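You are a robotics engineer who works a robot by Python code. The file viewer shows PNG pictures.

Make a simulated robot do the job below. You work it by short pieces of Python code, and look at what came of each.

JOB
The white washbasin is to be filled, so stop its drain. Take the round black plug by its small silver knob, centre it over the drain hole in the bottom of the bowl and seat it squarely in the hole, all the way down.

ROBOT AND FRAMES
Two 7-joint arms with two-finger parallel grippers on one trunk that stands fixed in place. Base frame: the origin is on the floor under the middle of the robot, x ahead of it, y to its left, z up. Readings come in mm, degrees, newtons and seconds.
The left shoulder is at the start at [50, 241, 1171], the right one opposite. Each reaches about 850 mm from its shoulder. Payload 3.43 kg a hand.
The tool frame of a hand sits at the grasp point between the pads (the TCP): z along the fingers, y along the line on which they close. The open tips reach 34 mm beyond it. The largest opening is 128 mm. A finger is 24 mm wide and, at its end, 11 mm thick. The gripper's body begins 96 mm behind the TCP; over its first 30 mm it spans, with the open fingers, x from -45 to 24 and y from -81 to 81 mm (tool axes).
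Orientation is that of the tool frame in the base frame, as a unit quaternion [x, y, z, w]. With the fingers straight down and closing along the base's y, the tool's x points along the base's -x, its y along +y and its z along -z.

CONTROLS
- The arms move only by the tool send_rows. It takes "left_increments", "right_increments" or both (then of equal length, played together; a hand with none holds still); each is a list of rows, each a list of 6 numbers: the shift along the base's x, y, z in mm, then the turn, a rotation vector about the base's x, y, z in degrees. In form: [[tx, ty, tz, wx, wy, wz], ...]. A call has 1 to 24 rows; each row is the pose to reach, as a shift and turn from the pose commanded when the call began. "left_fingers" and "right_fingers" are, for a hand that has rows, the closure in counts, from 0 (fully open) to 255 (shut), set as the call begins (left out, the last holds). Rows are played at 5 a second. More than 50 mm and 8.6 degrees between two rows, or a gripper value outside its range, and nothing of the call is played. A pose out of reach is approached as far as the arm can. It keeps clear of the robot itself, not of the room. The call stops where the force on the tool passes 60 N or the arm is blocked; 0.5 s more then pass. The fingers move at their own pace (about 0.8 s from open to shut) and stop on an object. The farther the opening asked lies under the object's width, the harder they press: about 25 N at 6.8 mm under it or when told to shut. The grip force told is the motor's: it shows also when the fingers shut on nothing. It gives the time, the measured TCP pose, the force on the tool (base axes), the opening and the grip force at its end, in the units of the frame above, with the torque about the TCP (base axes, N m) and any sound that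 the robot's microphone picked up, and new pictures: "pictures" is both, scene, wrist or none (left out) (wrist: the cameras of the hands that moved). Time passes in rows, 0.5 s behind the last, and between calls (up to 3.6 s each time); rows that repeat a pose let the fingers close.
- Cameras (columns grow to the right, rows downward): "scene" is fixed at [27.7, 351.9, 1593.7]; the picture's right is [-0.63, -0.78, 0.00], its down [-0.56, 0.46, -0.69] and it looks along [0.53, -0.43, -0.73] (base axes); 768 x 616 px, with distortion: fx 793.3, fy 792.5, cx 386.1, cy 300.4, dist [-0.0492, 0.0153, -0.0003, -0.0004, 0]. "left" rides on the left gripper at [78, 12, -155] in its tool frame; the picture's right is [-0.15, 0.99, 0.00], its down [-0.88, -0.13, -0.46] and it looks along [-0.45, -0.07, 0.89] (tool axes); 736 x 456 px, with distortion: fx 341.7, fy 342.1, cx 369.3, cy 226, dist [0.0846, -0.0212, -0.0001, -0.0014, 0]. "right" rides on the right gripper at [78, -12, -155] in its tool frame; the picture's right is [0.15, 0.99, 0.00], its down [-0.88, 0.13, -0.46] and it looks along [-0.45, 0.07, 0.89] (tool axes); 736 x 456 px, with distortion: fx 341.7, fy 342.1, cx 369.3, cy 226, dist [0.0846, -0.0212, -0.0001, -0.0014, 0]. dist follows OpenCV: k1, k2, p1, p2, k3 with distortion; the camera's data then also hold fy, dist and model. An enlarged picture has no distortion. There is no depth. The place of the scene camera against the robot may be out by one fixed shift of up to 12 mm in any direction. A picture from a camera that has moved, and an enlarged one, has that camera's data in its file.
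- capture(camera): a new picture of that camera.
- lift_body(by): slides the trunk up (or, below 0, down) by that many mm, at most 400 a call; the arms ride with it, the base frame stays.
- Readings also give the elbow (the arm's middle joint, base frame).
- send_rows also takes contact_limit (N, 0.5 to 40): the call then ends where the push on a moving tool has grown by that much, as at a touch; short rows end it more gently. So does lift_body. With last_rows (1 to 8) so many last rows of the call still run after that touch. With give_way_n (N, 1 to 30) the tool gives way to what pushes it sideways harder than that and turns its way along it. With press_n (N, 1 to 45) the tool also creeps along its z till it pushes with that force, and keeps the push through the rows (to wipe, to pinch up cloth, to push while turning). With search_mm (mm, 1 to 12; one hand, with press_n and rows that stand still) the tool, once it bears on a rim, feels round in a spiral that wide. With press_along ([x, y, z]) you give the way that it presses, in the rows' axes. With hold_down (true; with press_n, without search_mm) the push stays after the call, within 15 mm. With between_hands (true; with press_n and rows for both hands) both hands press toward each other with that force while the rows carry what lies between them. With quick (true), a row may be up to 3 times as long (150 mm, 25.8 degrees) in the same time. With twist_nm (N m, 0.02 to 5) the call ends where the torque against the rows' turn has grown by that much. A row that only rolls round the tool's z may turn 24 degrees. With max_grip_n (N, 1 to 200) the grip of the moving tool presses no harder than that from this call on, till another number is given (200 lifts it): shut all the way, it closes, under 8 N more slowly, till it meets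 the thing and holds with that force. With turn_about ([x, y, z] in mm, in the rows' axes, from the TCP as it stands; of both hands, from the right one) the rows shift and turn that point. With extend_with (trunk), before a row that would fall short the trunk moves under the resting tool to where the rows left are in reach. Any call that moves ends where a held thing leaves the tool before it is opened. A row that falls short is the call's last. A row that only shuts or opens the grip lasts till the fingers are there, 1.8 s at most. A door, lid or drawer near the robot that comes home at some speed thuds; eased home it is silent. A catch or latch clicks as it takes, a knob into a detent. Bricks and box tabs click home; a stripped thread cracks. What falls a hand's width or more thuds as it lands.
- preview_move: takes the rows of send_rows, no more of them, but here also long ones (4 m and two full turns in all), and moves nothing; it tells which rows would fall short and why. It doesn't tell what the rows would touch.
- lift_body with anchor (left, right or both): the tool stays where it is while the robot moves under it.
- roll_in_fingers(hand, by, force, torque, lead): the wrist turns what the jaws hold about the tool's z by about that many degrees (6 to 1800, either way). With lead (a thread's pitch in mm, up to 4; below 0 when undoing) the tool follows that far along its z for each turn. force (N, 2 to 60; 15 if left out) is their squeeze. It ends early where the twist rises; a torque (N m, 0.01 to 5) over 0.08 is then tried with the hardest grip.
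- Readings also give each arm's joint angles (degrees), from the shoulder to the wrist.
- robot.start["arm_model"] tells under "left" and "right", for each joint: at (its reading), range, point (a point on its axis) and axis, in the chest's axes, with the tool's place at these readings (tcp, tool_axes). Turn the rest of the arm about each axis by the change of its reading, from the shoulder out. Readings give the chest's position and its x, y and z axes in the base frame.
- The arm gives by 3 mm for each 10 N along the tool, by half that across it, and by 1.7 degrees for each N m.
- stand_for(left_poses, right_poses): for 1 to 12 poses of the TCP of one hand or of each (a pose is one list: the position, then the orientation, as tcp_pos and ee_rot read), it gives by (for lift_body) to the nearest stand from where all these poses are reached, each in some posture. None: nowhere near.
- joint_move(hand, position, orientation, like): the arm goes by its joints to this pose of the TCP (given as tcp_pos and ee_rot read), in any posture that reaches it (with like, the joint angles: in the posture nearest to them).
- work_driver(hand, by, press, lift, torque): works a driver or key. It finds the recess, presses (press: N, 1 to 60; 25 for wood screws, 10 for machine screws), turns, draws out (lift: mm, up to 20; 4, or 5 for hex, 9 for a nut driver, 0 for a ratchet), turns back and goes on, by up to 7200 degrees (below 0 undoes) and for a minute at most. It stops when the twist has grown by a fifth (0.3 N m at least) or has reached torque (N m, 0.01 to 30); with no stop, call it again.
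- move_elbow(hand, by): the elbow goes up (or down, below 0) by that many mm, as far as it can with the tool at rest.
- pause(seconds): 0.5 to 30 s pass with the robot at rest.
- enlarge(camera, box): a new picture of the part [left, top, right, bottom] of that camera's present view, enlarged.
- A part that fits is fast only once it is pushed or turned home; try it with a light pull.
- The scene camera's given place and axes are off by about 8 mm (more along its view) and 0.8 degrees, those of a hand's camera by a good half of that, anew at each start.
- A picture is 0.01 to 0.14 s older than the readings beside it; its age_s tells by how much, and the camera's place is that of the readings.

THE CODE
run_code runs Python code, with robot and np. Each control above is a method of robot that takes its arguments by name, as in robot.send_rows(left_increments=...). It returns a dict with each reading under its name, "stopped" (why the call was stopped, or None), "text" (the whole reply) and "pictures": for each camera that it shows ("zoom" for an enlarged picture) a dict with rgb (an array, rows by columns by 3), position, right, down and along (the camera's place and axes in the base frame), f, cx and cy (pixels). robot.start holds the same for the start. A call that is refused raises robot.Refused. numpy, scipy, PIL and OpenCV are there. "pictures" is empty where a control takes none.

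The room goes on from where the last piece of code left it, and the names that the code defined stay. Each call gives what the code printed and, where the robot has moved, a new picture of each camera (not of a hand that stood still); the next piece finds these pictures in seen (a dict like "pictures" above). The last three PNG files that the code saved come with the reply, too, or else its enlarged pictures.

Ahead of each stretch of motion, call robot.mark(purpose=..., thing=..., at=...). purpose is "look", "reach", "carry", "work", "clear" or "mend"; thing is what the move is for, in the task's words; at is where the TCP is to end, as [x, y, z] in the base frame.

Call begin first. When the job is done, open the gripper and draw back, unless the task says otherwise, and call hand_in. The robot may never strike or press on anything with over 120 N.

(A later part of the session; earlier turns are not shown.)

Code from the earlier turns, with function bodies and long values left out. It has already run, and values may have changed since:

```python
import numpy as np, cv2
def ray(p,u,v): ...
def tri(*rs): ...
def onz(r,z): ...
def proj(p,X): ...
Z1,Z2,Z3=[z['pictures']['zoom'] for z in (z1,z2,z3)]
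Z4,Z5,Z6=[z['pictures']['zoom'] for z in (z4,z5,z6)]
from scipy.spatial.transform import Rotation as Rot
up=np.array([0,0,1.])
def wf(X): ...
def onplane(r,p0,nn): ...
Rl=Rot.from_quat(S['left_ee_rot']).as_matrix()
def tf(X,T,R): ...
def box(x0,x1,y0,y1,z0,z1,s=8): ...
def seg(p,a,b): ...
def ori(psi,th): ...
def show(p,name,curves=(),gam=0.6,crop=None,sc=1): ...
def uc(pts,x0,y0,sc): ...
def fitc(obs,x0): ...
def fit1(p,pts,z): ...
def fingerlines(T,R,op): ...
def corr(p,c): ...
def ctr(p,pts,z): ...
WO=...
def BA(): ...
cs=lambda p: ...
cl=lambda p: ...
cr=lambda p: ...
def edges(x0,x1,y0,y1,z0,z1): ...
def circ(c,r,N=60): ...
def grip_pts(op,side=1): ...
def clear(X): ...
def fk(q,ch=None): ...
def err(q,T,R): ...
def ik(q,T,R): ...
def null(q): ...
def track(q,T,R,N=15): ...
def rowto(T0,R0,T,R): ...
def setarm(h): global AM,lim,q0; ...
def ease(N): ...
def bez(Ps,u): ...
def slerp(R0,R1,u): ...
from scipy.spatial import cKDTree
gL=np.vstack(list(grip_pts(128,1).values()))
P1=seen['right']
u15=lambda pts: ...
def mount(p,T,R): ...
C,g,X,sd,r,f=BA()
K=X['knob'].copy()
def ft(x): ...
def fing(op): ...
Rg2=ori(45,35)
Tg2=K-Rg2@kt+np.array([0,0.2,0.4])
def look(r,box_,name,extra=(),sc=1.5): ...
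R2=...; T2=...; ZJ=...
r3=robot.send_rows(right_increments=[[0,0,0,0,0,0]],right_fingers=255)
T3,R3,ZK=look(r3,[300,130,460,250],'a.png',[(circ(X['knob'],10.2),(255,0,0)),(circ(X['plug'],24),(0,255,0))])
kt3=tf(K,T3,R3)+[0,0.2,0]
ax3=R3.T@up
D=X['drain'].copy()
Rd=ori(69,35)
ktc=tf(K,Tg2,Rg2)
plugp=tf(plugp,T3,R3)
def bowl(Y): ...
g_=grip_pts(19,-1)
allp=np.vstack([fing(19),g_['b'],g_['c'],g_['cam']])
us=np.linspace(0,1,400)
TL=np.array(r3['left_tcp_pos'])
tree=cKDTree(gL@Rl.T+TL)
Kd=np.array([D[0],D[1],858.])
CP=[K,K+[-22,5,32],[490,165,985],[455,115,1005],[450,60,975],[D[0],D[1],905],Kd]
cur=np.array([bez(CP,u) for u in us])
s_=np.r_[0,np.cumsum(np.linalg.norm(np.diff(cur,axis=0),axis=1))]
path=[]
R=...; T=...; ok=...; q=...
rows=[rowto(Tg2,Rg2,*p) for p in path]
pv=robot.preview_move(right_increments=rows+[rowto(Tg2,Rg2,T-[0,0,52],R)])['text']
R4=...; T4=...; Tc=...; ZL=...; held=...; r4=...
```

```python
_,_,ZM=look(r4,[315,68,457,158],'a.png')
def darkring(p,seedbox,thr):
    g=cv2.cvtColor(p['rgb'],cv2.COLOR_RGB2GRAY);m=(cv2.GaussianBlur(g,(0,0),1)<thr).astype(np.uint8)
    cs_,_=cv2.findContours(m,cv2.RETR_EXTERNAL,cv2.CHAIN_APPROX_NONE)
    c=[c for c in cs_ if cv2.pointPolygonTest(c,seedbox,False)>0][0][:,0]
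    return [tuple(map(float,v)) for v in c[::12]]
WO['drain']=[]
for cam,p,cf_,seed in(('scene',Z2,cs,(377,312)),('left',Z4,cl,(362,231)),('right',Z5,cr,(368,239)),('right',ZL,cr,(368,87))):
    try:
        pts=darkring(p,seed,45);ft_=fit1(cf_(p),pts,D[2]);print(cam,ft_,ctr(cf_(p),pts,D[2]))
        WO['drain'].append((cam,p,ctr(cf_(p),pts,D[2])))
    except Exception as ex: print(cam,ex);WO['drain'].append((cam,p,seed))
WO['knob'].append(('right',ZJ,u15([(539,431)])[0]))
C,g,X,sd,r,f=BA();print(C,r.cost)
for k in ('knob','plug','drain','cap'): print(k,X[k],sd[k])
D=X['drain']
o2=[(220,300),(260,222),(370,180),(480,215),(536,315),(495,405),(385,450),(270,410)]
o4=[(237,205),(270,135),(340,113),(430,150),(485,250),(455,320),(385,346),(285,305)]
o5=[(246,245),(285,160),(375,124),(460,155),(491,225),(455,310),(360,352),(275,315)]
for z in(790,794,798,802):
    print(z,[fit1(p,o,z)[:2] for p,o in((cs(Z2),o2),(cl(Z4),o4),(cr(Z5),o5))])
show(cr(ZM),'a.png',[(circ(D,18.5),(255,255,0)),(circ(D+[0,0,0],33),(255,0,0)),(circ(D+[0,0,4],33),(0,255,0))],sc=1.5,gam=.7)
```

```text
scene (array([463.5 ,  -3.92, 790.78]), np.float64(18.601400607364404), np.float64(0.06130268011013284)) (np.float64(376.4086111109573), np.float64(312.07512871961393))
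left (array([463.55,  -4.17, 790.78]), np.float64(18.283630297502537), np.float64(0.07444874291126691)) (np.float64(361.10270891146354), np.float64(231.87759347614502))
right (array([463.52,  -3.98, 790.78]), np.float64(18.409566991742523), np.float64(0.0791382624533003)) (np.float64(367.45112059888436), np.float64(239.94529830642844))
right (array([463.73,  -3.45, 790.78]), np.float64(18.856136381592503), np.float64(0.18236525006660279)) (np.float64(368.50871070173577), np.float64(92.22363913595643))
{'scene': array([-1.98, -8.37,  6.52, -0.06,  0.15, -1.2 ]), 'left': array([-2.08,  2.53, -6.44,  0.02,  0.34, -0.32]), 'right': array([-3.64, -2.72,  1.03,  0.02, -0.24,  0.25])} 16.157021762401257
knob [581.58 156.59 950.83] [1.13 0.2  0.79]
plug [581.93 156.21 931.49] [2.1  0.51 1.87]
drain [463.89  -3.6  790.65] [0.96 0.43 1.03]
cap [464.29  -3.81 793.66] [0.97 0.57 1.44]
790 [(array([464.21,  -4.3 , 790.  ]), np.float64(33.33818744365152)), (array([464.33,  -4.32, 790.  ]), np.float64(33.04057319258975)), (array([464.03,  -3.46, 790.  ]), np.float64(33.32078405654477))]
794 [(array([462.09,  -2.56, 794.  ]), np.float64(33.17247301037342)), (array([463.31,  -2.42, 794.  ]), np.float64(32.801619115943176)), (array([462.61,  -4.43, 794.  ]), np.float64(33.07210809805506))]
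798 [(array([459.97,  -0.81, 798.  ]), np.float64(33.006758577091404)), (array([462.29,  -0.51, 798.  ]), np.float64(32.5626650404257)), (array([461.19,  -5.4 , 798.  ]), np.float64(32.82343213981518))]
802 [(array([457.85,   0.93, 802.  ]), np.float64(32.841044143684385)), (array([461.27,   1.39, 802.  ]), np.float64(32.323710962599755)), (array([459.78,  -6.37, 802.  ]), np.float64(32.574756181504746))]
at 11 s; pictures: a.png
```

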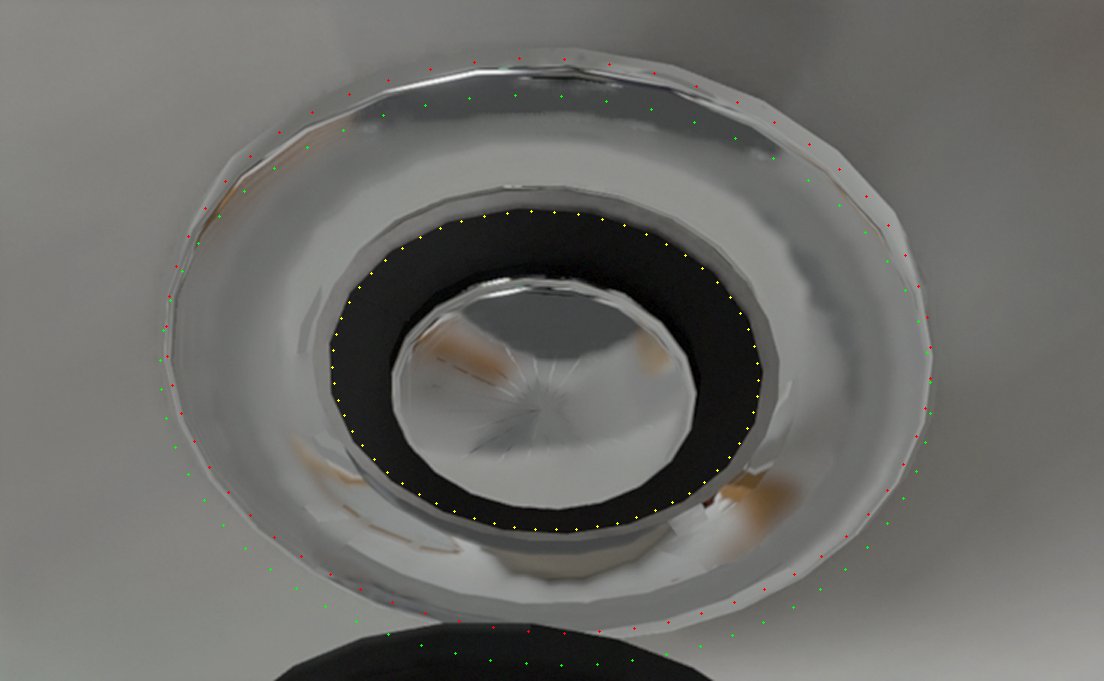

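```python
Pc=np.array([581.7,156.75,925.5])
now=held(Pc,T4,R4);print('plug base',now,'axis',R4@ax3)
dxy=D[:2]-now[:2];print(dxy)
zs=[-5,-10,-15,-20,-25,-30,-34]+list(np.arange(-36,-56,-1.25))
rows=[[float(dxy[0]*min(1,-z/25)),float(dxy[1]*min(1,-z/25)),float(z),0,0,0] for z in zs];print(len(rows))
robot.mark(purpose='carry',thing='round black plug into the drain hole',at=[float(Tc[0]+dxy[0]),float(Tc[1]+dxy[1]),float(Tc[2]-42)])
r5=robot.send_rows(right_increments=rows,contact_limit=4);print(r5['text'])
T5=np.array(r5['right_tcp_pos']);R5=Rot.from_quat(r5['right_ee_rot']).as_matrix()
print('plug base',held(Pc,T5,R5),'axis',R5@ax3)
T5,R5,ZN=look(r5,[300,125,460,235],'a.png',[(held(circ(X['knob'],10.2),T5,R5),(255,0,0)),(held(circ(X['plug'],24),T5,R5),(0,255,0)),(circ(D,33),(255,255,0))])
```

```text
plug base [465.66  -3.66 832.4 ] axis [0. 0. 1.]
[-1.77  0.06]
23
time: 15.9
left_tcp_pos: [272.3, 309.1, 1177.7]
left_ee_rot: [-0.001, 1.0, 0.0, 0.0]
left_wrist_force: [0.8, -0.7, 0.5]
left_moment: [0.0, 0.0, 0.0]
left_width: 128.2
left_grasp_force: 0.1
left_joint angles: [-11.3, 113.0, 53.6, 121.1, 132.8, -108.9, 52.0]
left_elbow: [87.8, 519.2, 1299.9]
right_tcp_pos: [446.3, 3.2, 835.8]
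right_ee_rot: [0.2, 0.932, -0.065, 0.296]
right_wrist_force: [-0.2, -0.1, 0.4]
right_moment: [0.04, -0.01, -0.04]
right_width: 18.9
right_grasp_force: 24.8
right_joint angles: [86.6, -1.4, -113.3, 98.2, -124.9, 90.2, -48.6]
right_elbow: [358.6, -214.6, 1147.3]
right joints allow a turn about the tool's z of: [250.0, -130.0]
trunk travel left (down, up): [-343.0, 58.0]
chest position: [0.7, -0.7, 1171.0]
chest axes: [[1.0, 0.0, 0.0001], [0.0, 1.0, 0.0], [-0.0001, 0.0, 1.0]]
stopped in row 20 (right hand): the force on the tool changed by as much as was asked; the commanded pose now lies on the row's line, as far along as the tool got
plug base [463.16  -4.16 785.4 ] axis [0. 0. 1.]
at 16 s; pictures: scene, right, a.png
```

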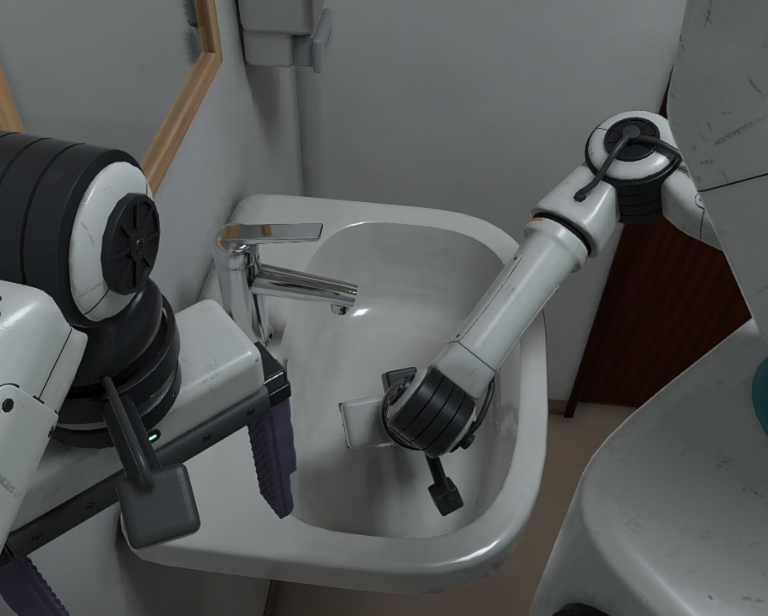

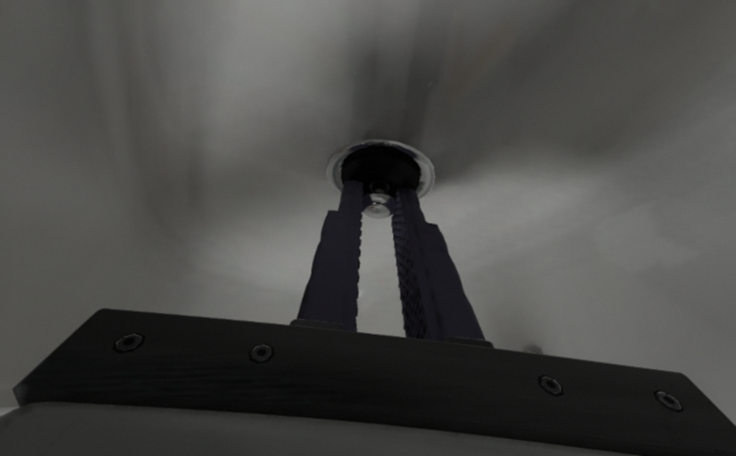

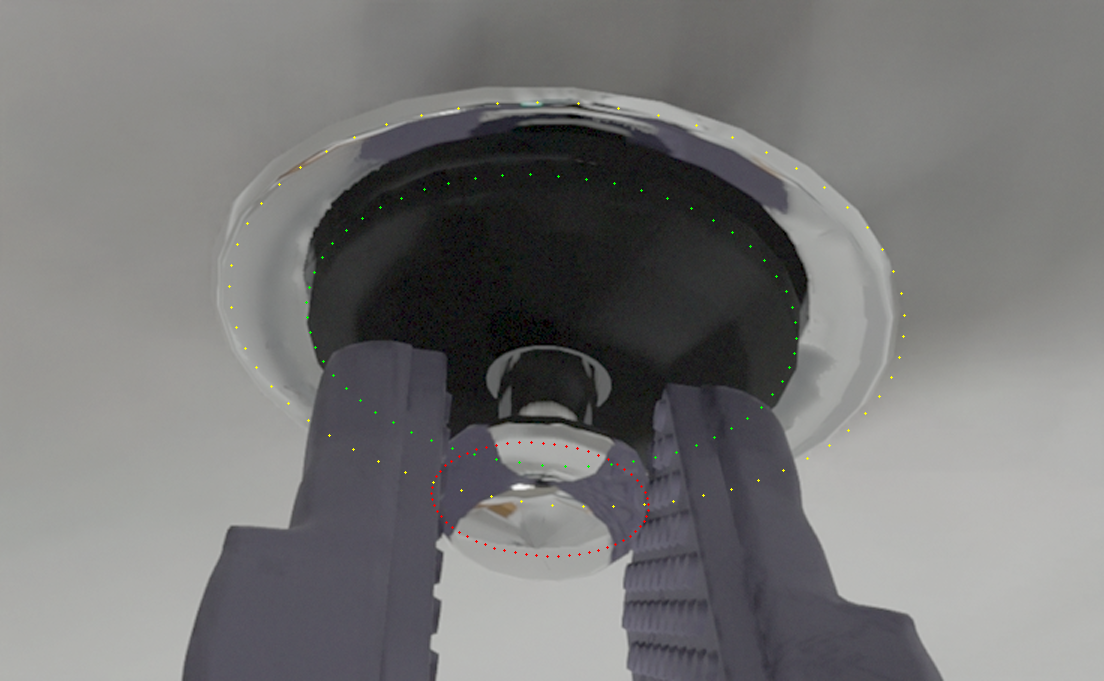

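```python
robot.mark(purpose='work',thing='round black plug, press it home in the drain hole',at=[float(T5[0]),float(T5[1]),float(T5[2]-1)])
r6=robot.send_rows(right_increments=[[0,0,0,0,0,0]]*6,press_n=12,press_along=[0,0,-1]);print(r6['text'])
T6=np.array(r6['right_tcp_pos']);R6=Rot.from_quat(r6['right_ee_rot']).as_matrix()
print('plug base',held(Pc,T6,R6),'axis',R6@ax3)
T6,R6,ZO=look(r6,[300,125,460,235],'a.png',[(held(circ(X['knob'],10.2),T6,R6),(255,0,0)),(held(circ(X['plug'],24),T6,R6),(0,255,0)),(circ(D,33),(255,255,0))])
```

```text
time: 17.2
left_tcp_pos: [272.1, 308.6, 1178.2]
left_ee_rot: [-0.001, 1.0, 0.0, 0.001]
left_wrist_force: [-0.5, 0.1, 0.2]
left_mean force: [0.13, -0.19, -0.03]
left_moment: [-0.02, -0.01, 0.02]
left_width: 128.2
left_grasp_force: 0.0
left_joint angles: [-11.3, 113.0, 53.6, 121.1, 132.8, -108.9, 52.0]
left_elbow: [90.0, 518.2, 1300.4]
right_tcp_pos: [446.3, 3.4, 835.5]
right_ee_rot: [0.201, 0.931, -0.064, 0.298]
right_wrist_force: [-1.2, -1.4, 10.7]
right_mean force: [-1.56, -1.22, 10.45]
right_moment: [0.0, -0.01, -0.02]
right_width: 18.9
right_grasp_force: 25.4
right_joint angles: [86.5, -1.6, -113.4, 98.1, -125.2, 90.4, -48.3]
right_elbow: [357.2, -216.5, 1145.0]
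right joints allow a turn about the tool's z of: [250.0, -130.0]
trunk travel left (down, up): [-343.0, 58.0]
chest position: [-0.4, 0.7, 1171.6]
chest axes: [[1.0, 0.0, 0.001], [0.0, 1.0, 0.0001], [-0.001, -0.0001, 1.0]]
plug base [463.4   -3.9  785.17] axis [-0.  0.  1.]
at 17 s; pictures: scene, a.png
```

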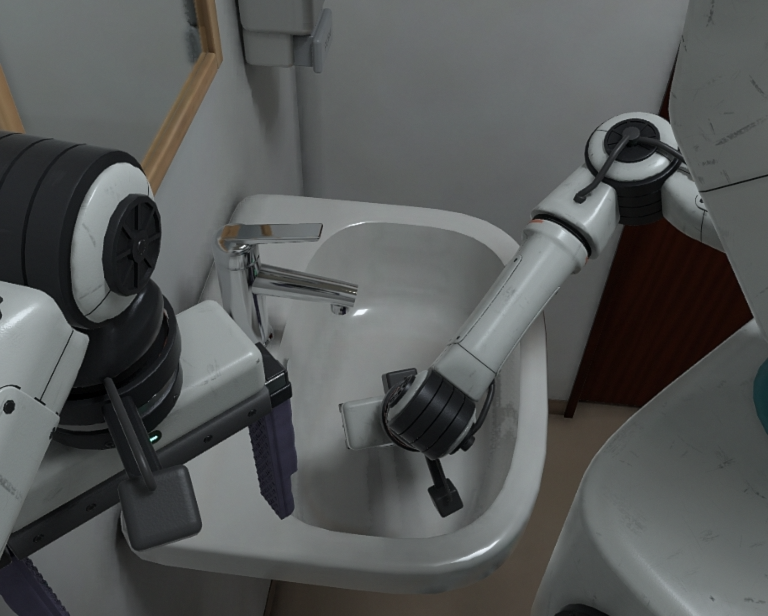

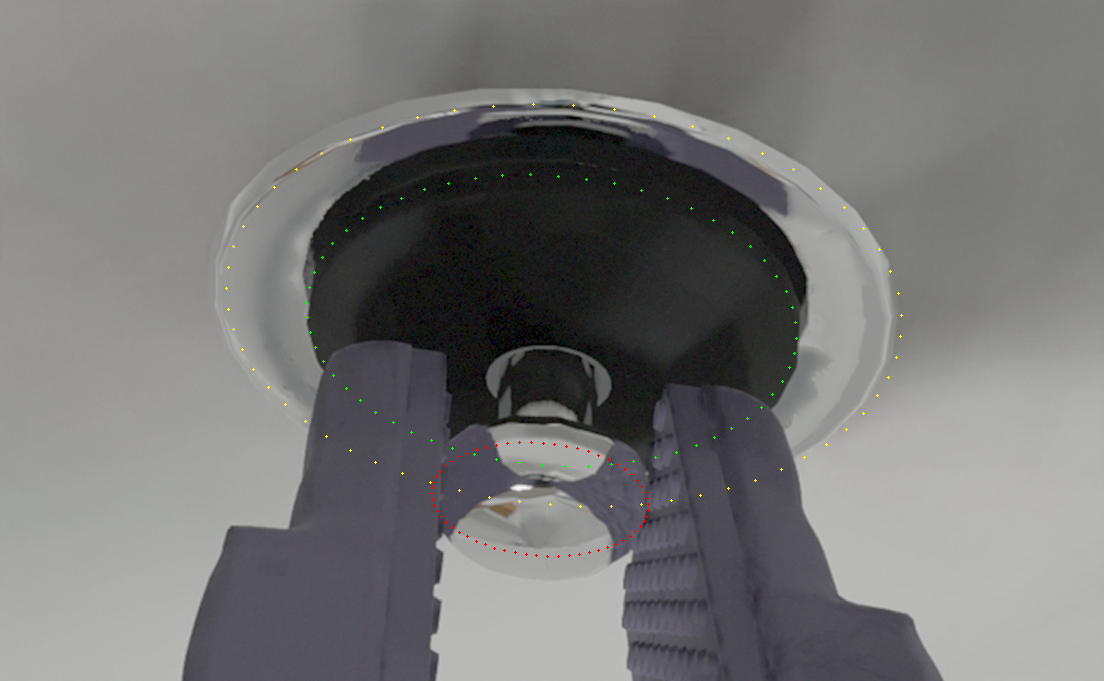

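```python
r7=robot.send_rows(right_increments=[[0,0,0,0,0,0]]*5,press_n=24,press_along=[0,0,-1]);print(r7['text'])
T7=np.array(r7['right_tcp_pos']);R7=Rot.from_quat(r7['right_ee_rot']).as_matrix()
print('plug base',held(Pc,T7,R7),'axis',R7@ax3)
T7,R7,ZP=look(r7,[300,125,460,235],'a.png',[])
show(cr(ZP),'a.png',[],gam=0.35,sc=1.5)
```

```text
time: 18.4
left_tcp_pos: [270.5, 308.4, 1177.6]
left_ee_rot: [-0.001, 1.0, 0.0, 0.002]
left_wrist_force: [-0.2, -0.2, -0.2]
left_mean force: [0.08, 0.12, 0.09]
left_moment: [0.02, 0.01, 0.05]
left_width: 128.2
left_grasp_force: 0.1
left_joint angles: [-11.3, 113.0, 53.6, 121.1, 132.8, -108.8, 52.0]
left_elbow: [90.0, 518.2, 1300.4]
right_tcp_pos: [446.4, 3.3, 835.3]
right_ee_rot: [0.202, 0.929, -0.065, 0.304]
right_wrist_force: [-4.4, -3.2, 23.4]
right_mean force: [-3.75, -2.44, 21.43]
right_moment: [-0.07, -0.1, -0.1]
right_width: 18.9
right_grasp_force: 24.6
right_joint angles: [86.3, -1.9, -113.6, 97.8, -125.7, 90.6, -47.9]
right_elbow: [358.2, -211.2, 1143.4]
right joints allow a turn about the tool's z of: [250.0, -130.0]
trunk travel left (down, up): [-343.0, 58.0]
chest position: [-1.6, 0.1, 1170.2]
chest axes: [[1.0, 0.0, 0.0021], [0.0, 1.0, 0.0002], [-0.0021, -0.0002, 1.0]]
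plug base [464.09  -4.24 785.21] axis [-0.02  0.    1.  ]
at 18 s; pictures: scene, a.png
```

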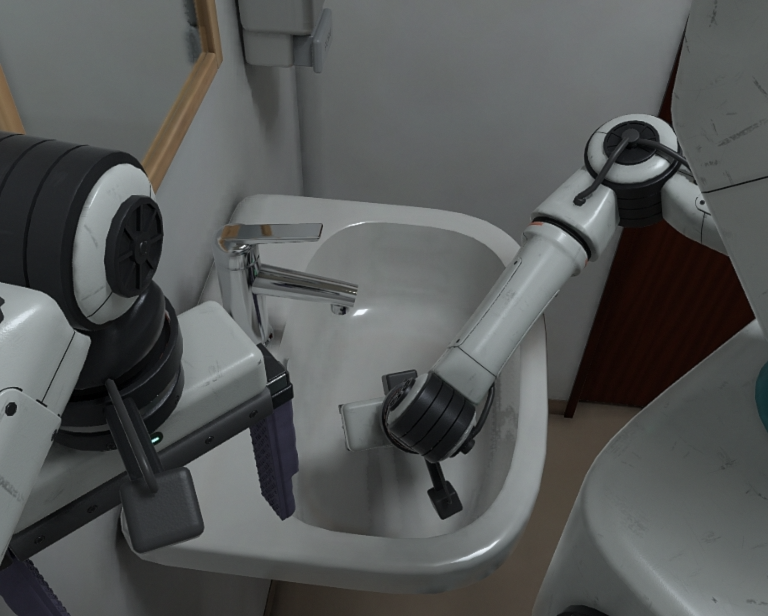

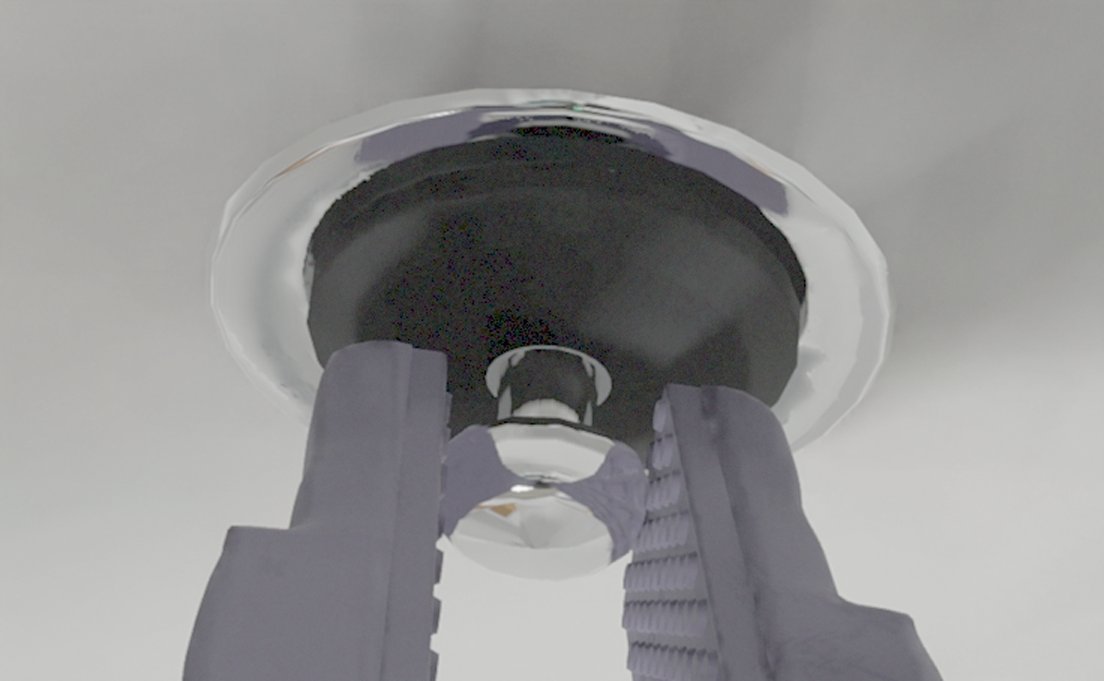

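```python
r8=robot.pause(seconds=0.5)
print({k:r8[k] for k in r8 if k.startswith('right')})
```

```text
{'right_tcp_pos': [446.5, 3.4, 835.3], 'right_ee_rot': [0.202, 0.928, -0.066, 0.305], 'right_wrist_force': [-4.0, -2.8, 23.3], 'right_mean force': [-3.66, -2.4, 23.36], 'right_moment': [-0.1, -0.14, -0.07], 'right_width': 18.9, 'right_grasp_force': 24.5, 'right_joint angles': [86.3, -1.9, -113.6, 97.8, -125.7, 90.6, -47.9], 'right_elbow': [358.2, -211.2, 1143.4]}
at 19 s; pictures: scene
```

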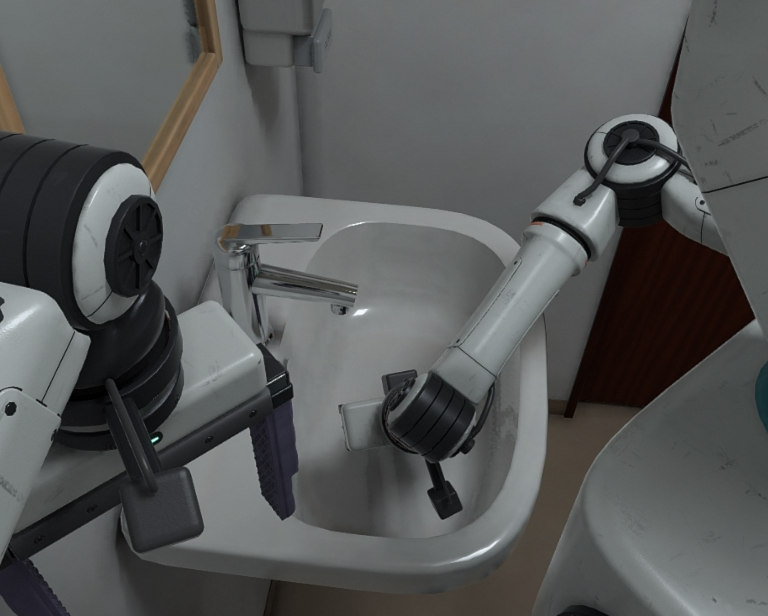

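```python
robot.mark(purpose='clear',thing='round black plug',at=[float(v) for v in T5])
r9=robot.send_rows(right_increments=[[0,0,0,0,0,0]]*5,press_n=1.5,press_along=[0,0,-1])
print({k:r9[k] for k in r9 if k.startswith('right')},r9['stopped'])
T9,R9,ZQ=look(r9,[300,125,460,235],'a.png',[(circ(D,33),(255,255,0))])
print('plug base',held(Pc,T9,R9),'axis',R9@ax3)
```

```text
{'right_tcp_pos': [446.0, 1.8, 836.7], 'right_ee_rot': [0.2, 0.931, -0.063, 0.298], 'right_wrist_force': [1.4, 2.1, 1.4], 'right_mean force': [0.22, 0.48, 5.42], 'right_moment': [0.02, -0.12, 0.04], 'right_width': 18.9, 'right_grasp_force': 24.6, 'right_joint angles': [86.7, -1.4, -113.4, 98.3, -125.2, 90.1, -48.4], 'right_elbow': [359.4, -215.8, 1145.8], "right joints allow a turn about the tool's z of": [250.0, -130.0]} None
plug base [463.13  -5.4  786.37] axis [-0. -0.  1.]
at 20 s; pictures: scene, a.png
```

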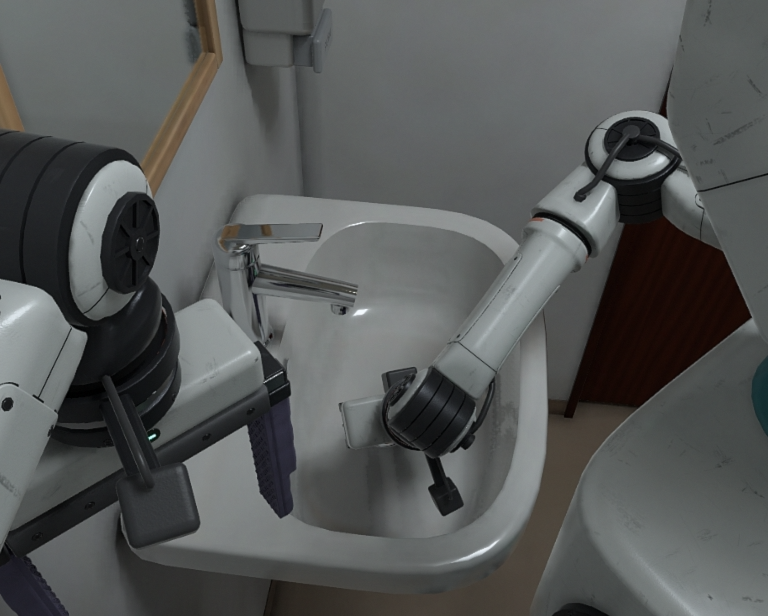

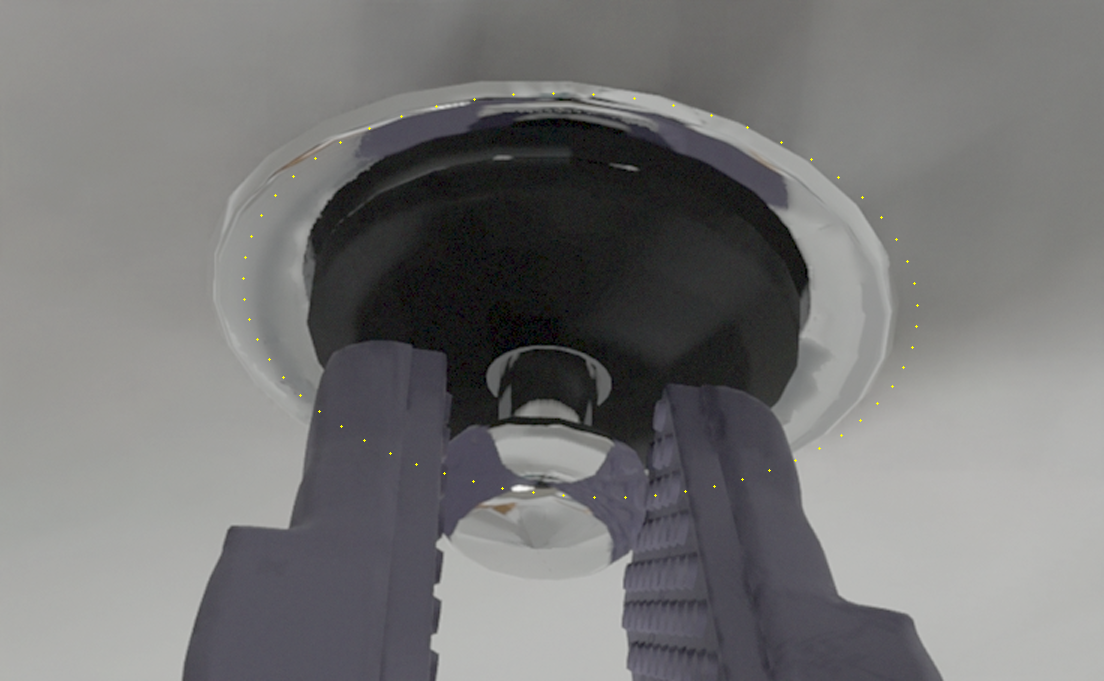

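```python
robot.mark(purpose='work',thing='round black plug, keep it home in the drain hole',at=[float(v) for v in T6])
r10=robot.send_rows(right_increments=[[0.3,0.6,-1.0,0,0,0],[0.4,0.9,-1.8,0,0,0]])
print({k:r10[k] for k in r10 if k.startswith('right')},r10['stopped'])
T10,R10,ZR=look(r10,[300,125,460,235],'a.png',[(circ(D,33),(255,255,0))])
print('plug base',held(Pc,T10,R10),'axis',R10@ax3)
```

```text
{'right_tcp_pos': [445.8, 2.0, 836.5], 'right_ee_rot': [0.201, 0.93, -0.065, 0.3], 'right_wrist_force': [-1.2, -0.9, 6.7], 'right_moment': [-0.03, -0.21, 0.0], 'right_width': 18.9, 'right_grasp_force': 25.2, 'right_joint angles': [86.6, -1.7, -113.5, 98.1, -125.2, 90.4, -48.1], 'right_elbow': [354.7, -210.1, 1143.9], "right joints allow a turn about the tool's z of": [250.0, -130.0]} None
plug base [463.09  -5.46 786.26] axis [-0.01  0.    1.  ]
at 21 s; pictures: scene, a.png
```

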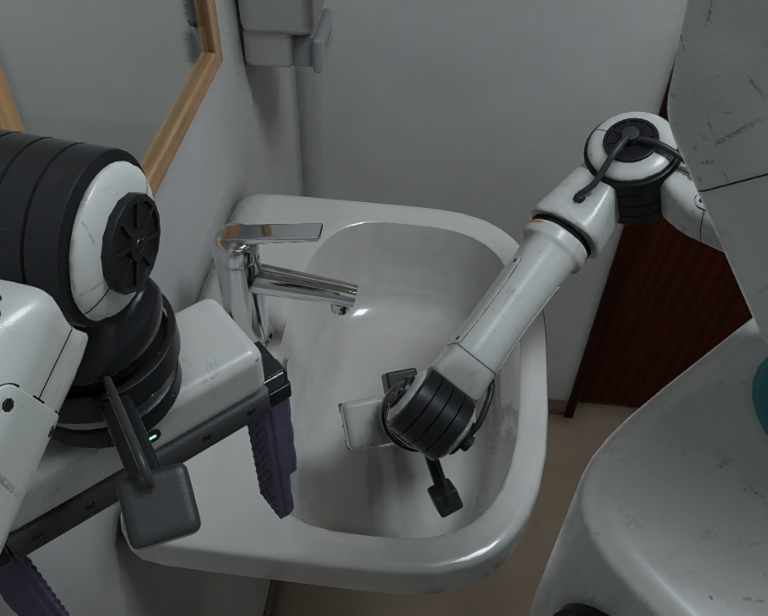

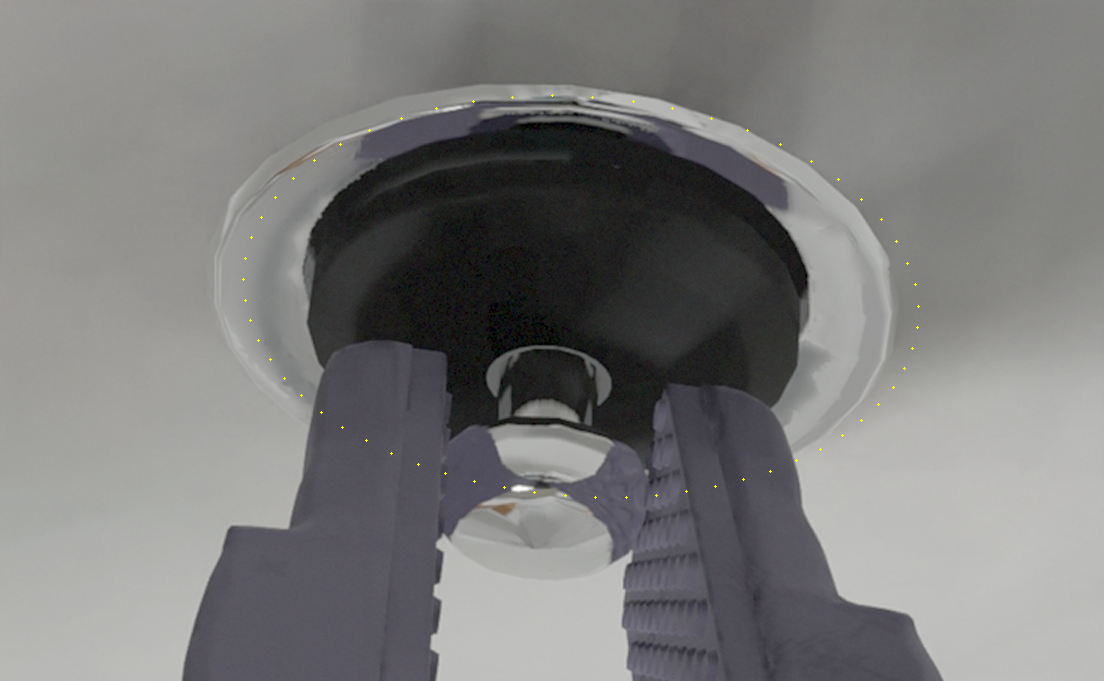

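```python
Te=np.array([385,-55,985.]);T0=T10-[0,0,1.5]
g_=grip_pts(50,-1);allp=np.vstack([fing(50),g_['b'],g_['c'],g_['cam']]);bb=np.vstack([g_['b'],g_['c'],g_['cam']])
pts=[bez([T10,T10+[-14,6,60],[410,-15,950],Te],u) for u in ease(10)]
ok=True
for T in pts:
    c=min(clear(allp@Rd.T+T).values());b=bowl(bb@Rd.T+T);print(T.round(),int(c),int(b));ok&=c>25 and b>25
rows=[rowto(T10,Rd,T,Rd) for T in pts]
pv=robot.preview_move(right_increments=rows)['text'];print(pv)
if ok and 'every row' in pv:
    robot.mark(purpose='clear',thing='round black plug',at=[float(v) for v in Te])
    r11=robot.send_rows(right_increments=[[0,0,0,0,0,0]],right_fingers=160)
    print({k:r11[k] for k in r11 if k.startswith('right')},r11['stopped'])
    if r11['right_width']>35:
        r12=robot.send_rows(right_increments=rows);print(r12['text'])
        T12=np.array(r12['right_tcp_pos']);R12=Rot.from_quat(r12['right_ee_rot']).as_matrix()
        u,v=proj(cr(mount(P1,T12,R12)),D+[0,0,8])[0];print(u,v)
        ov=[(circ(D,33),(255,255,0)),(circ(D+[0,0,0.8],24),(0,255,0)),(circ(D+[0,0,20.2],10.2),(255,0,0))]
        _,_,ZS=look(r12,[int(u-62),max(0,int(v-42)),int(u+62),int(v+42)],'a.png',ov)
        ZT=robot.enlarge(camera='scene',box=[320,370,450,475])['pictures']['zoom'];show(cs(ZT),'b.png',ov,gam=0.5,sc=1.5)
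```

```text
[445.   2. 842.] 66 50
[441.   3. 855.] 62 60
[436.   2. 874.] 57 73
[428.  -2. 897.] 59 72
[420.  -9. 920.] 70 73
[410. -20. 942.] 66 78
[401. -32. 960.] 66 95
[393. -43. 973.] 71 108
[387. -52. 982.] 77 117
[385. -55. 985.] 79 120
every row is in reach
{'right_tcp_pos': [445.2, 3.2, 837.6], 'right_ee_rot': [0.201, 0.93, -0.065, 0.3], 'right_wrist_force': [0.2, 0.3, 0.2], 'right_mean force': [0.41, -0.05, 0.0], 'right_moment': [0.02, -0.01, 0.0], 'right_width': 47.9, 'right_grasp_force': 0.1, 'right_joint angles': [86.7, -1.7, -113.6, 98.3, -125.3, 90.5, -48.0], 'right_elbow': [358.8, -213.0, 1146.1], "right joints allow a turn about the tool's z of": [250.0, -130.0]} None
time: 24.5
left_tcp_pos: [272.9, 309.6, 1176.4]
left_ee_rot: [-0.002, 1.0, 0.0, 0.0]
left_wrist_force: [0.3, -0.8, 0.3]
left_moment: [-0.03, 0.03, -0.01]
left_width: 128.2
left_grasp_force: 0.1
left_joint angles: [-11.3, 113.1, 53.6, 121.0, 132.9, -108.9, 51.9]
left_elbow: [86.4, 519.8, 1298.7]
right_tcp_pos: [386.0, -53.4, 983.9]
right_ee_rot: [0.2, 0.932, -0.066, 0.295]
right_wrist_force: [0.9, 1.7, -0.5]
right_moment: [-0.04, -0.01, 0.0]
right_width: 47.9
right_grasp_force: 0.1
right_joint angles: [108.4, 9.3, -102.7, 123.5, -103.8, 98.1, -43.1]
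right_elbow: [347.6, -271.3, 1263.0]
right joints allow a turn about the tool's z of: [220.0, -130.0]
trunk travel left (down, up): [-343.0, 58.0]
chest position: [0.4, -0.6, 1169.7]
chest axes: [[1.0, 0.0, 0.0001], [0.0, 1.0, 0.0], [-0.0001, 0.0, 1.0]]
473.2839946754106 81.58218422223035
at 25 s; pictures: scene, right, a.png, b.png
```

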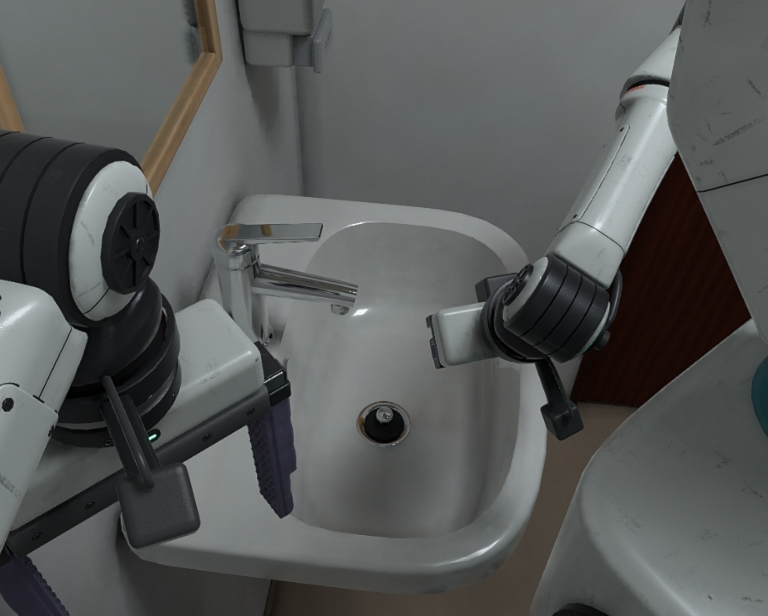

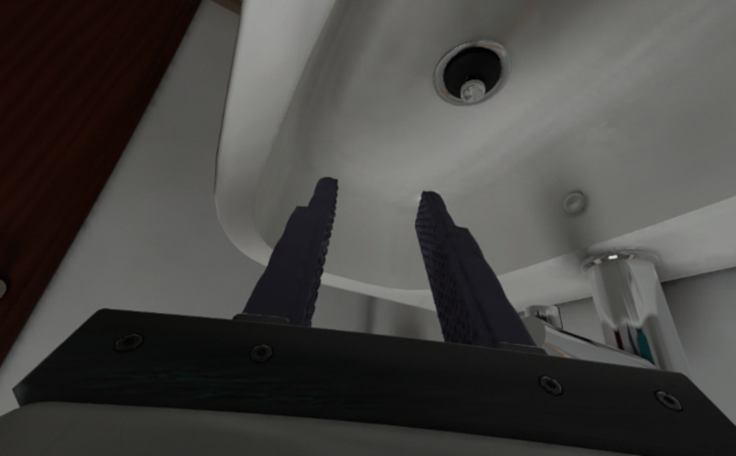

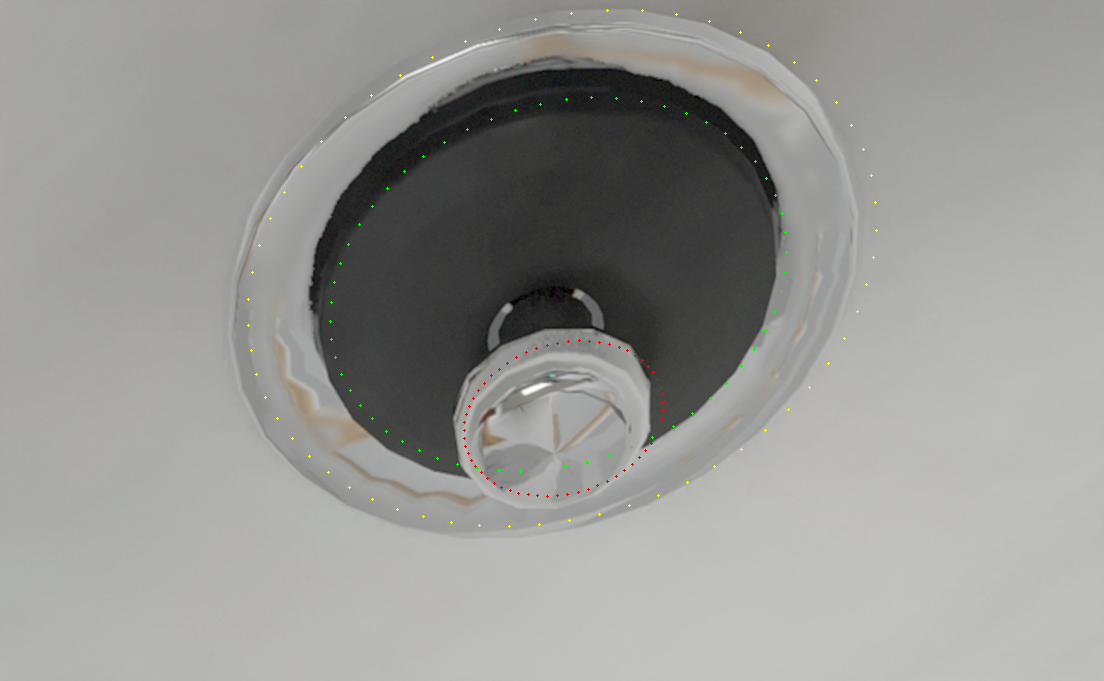

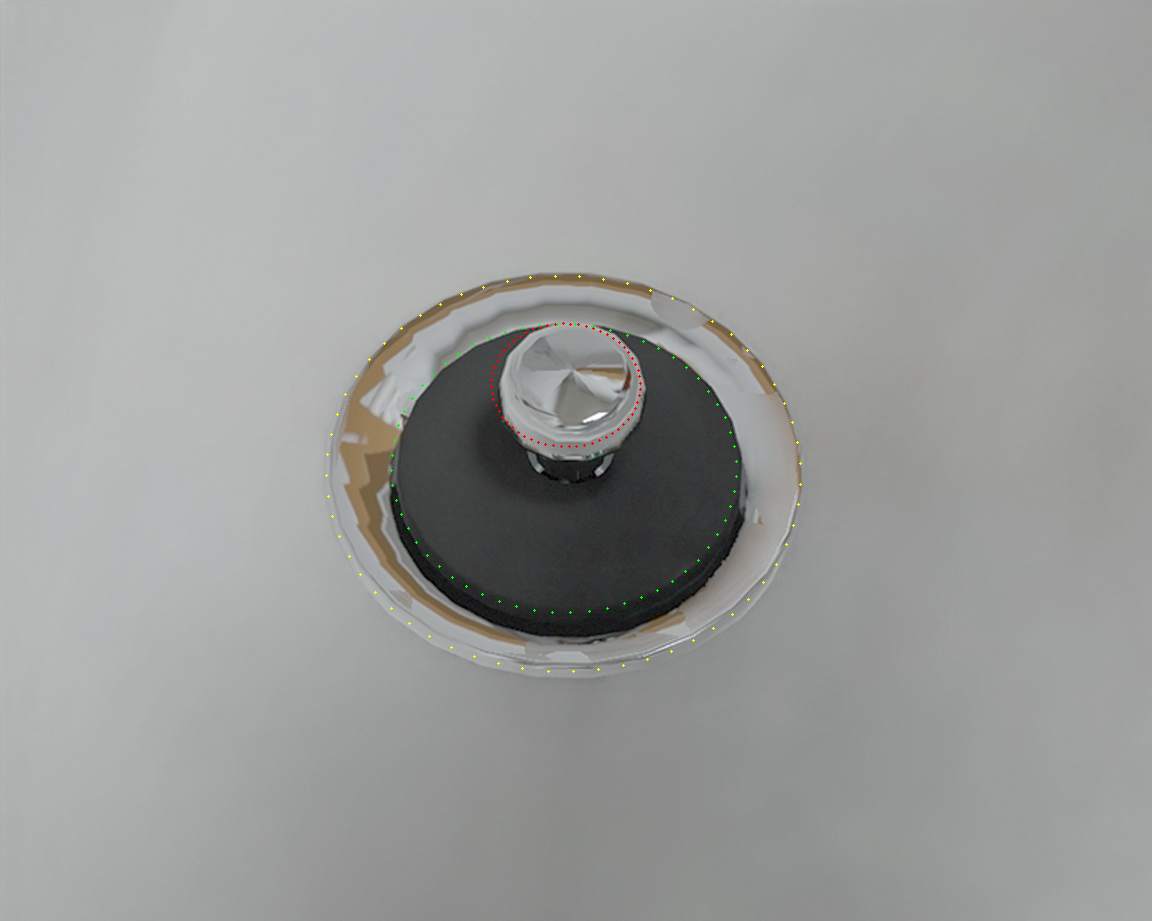

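Request:
hand_in()

```text
Handed in.
```

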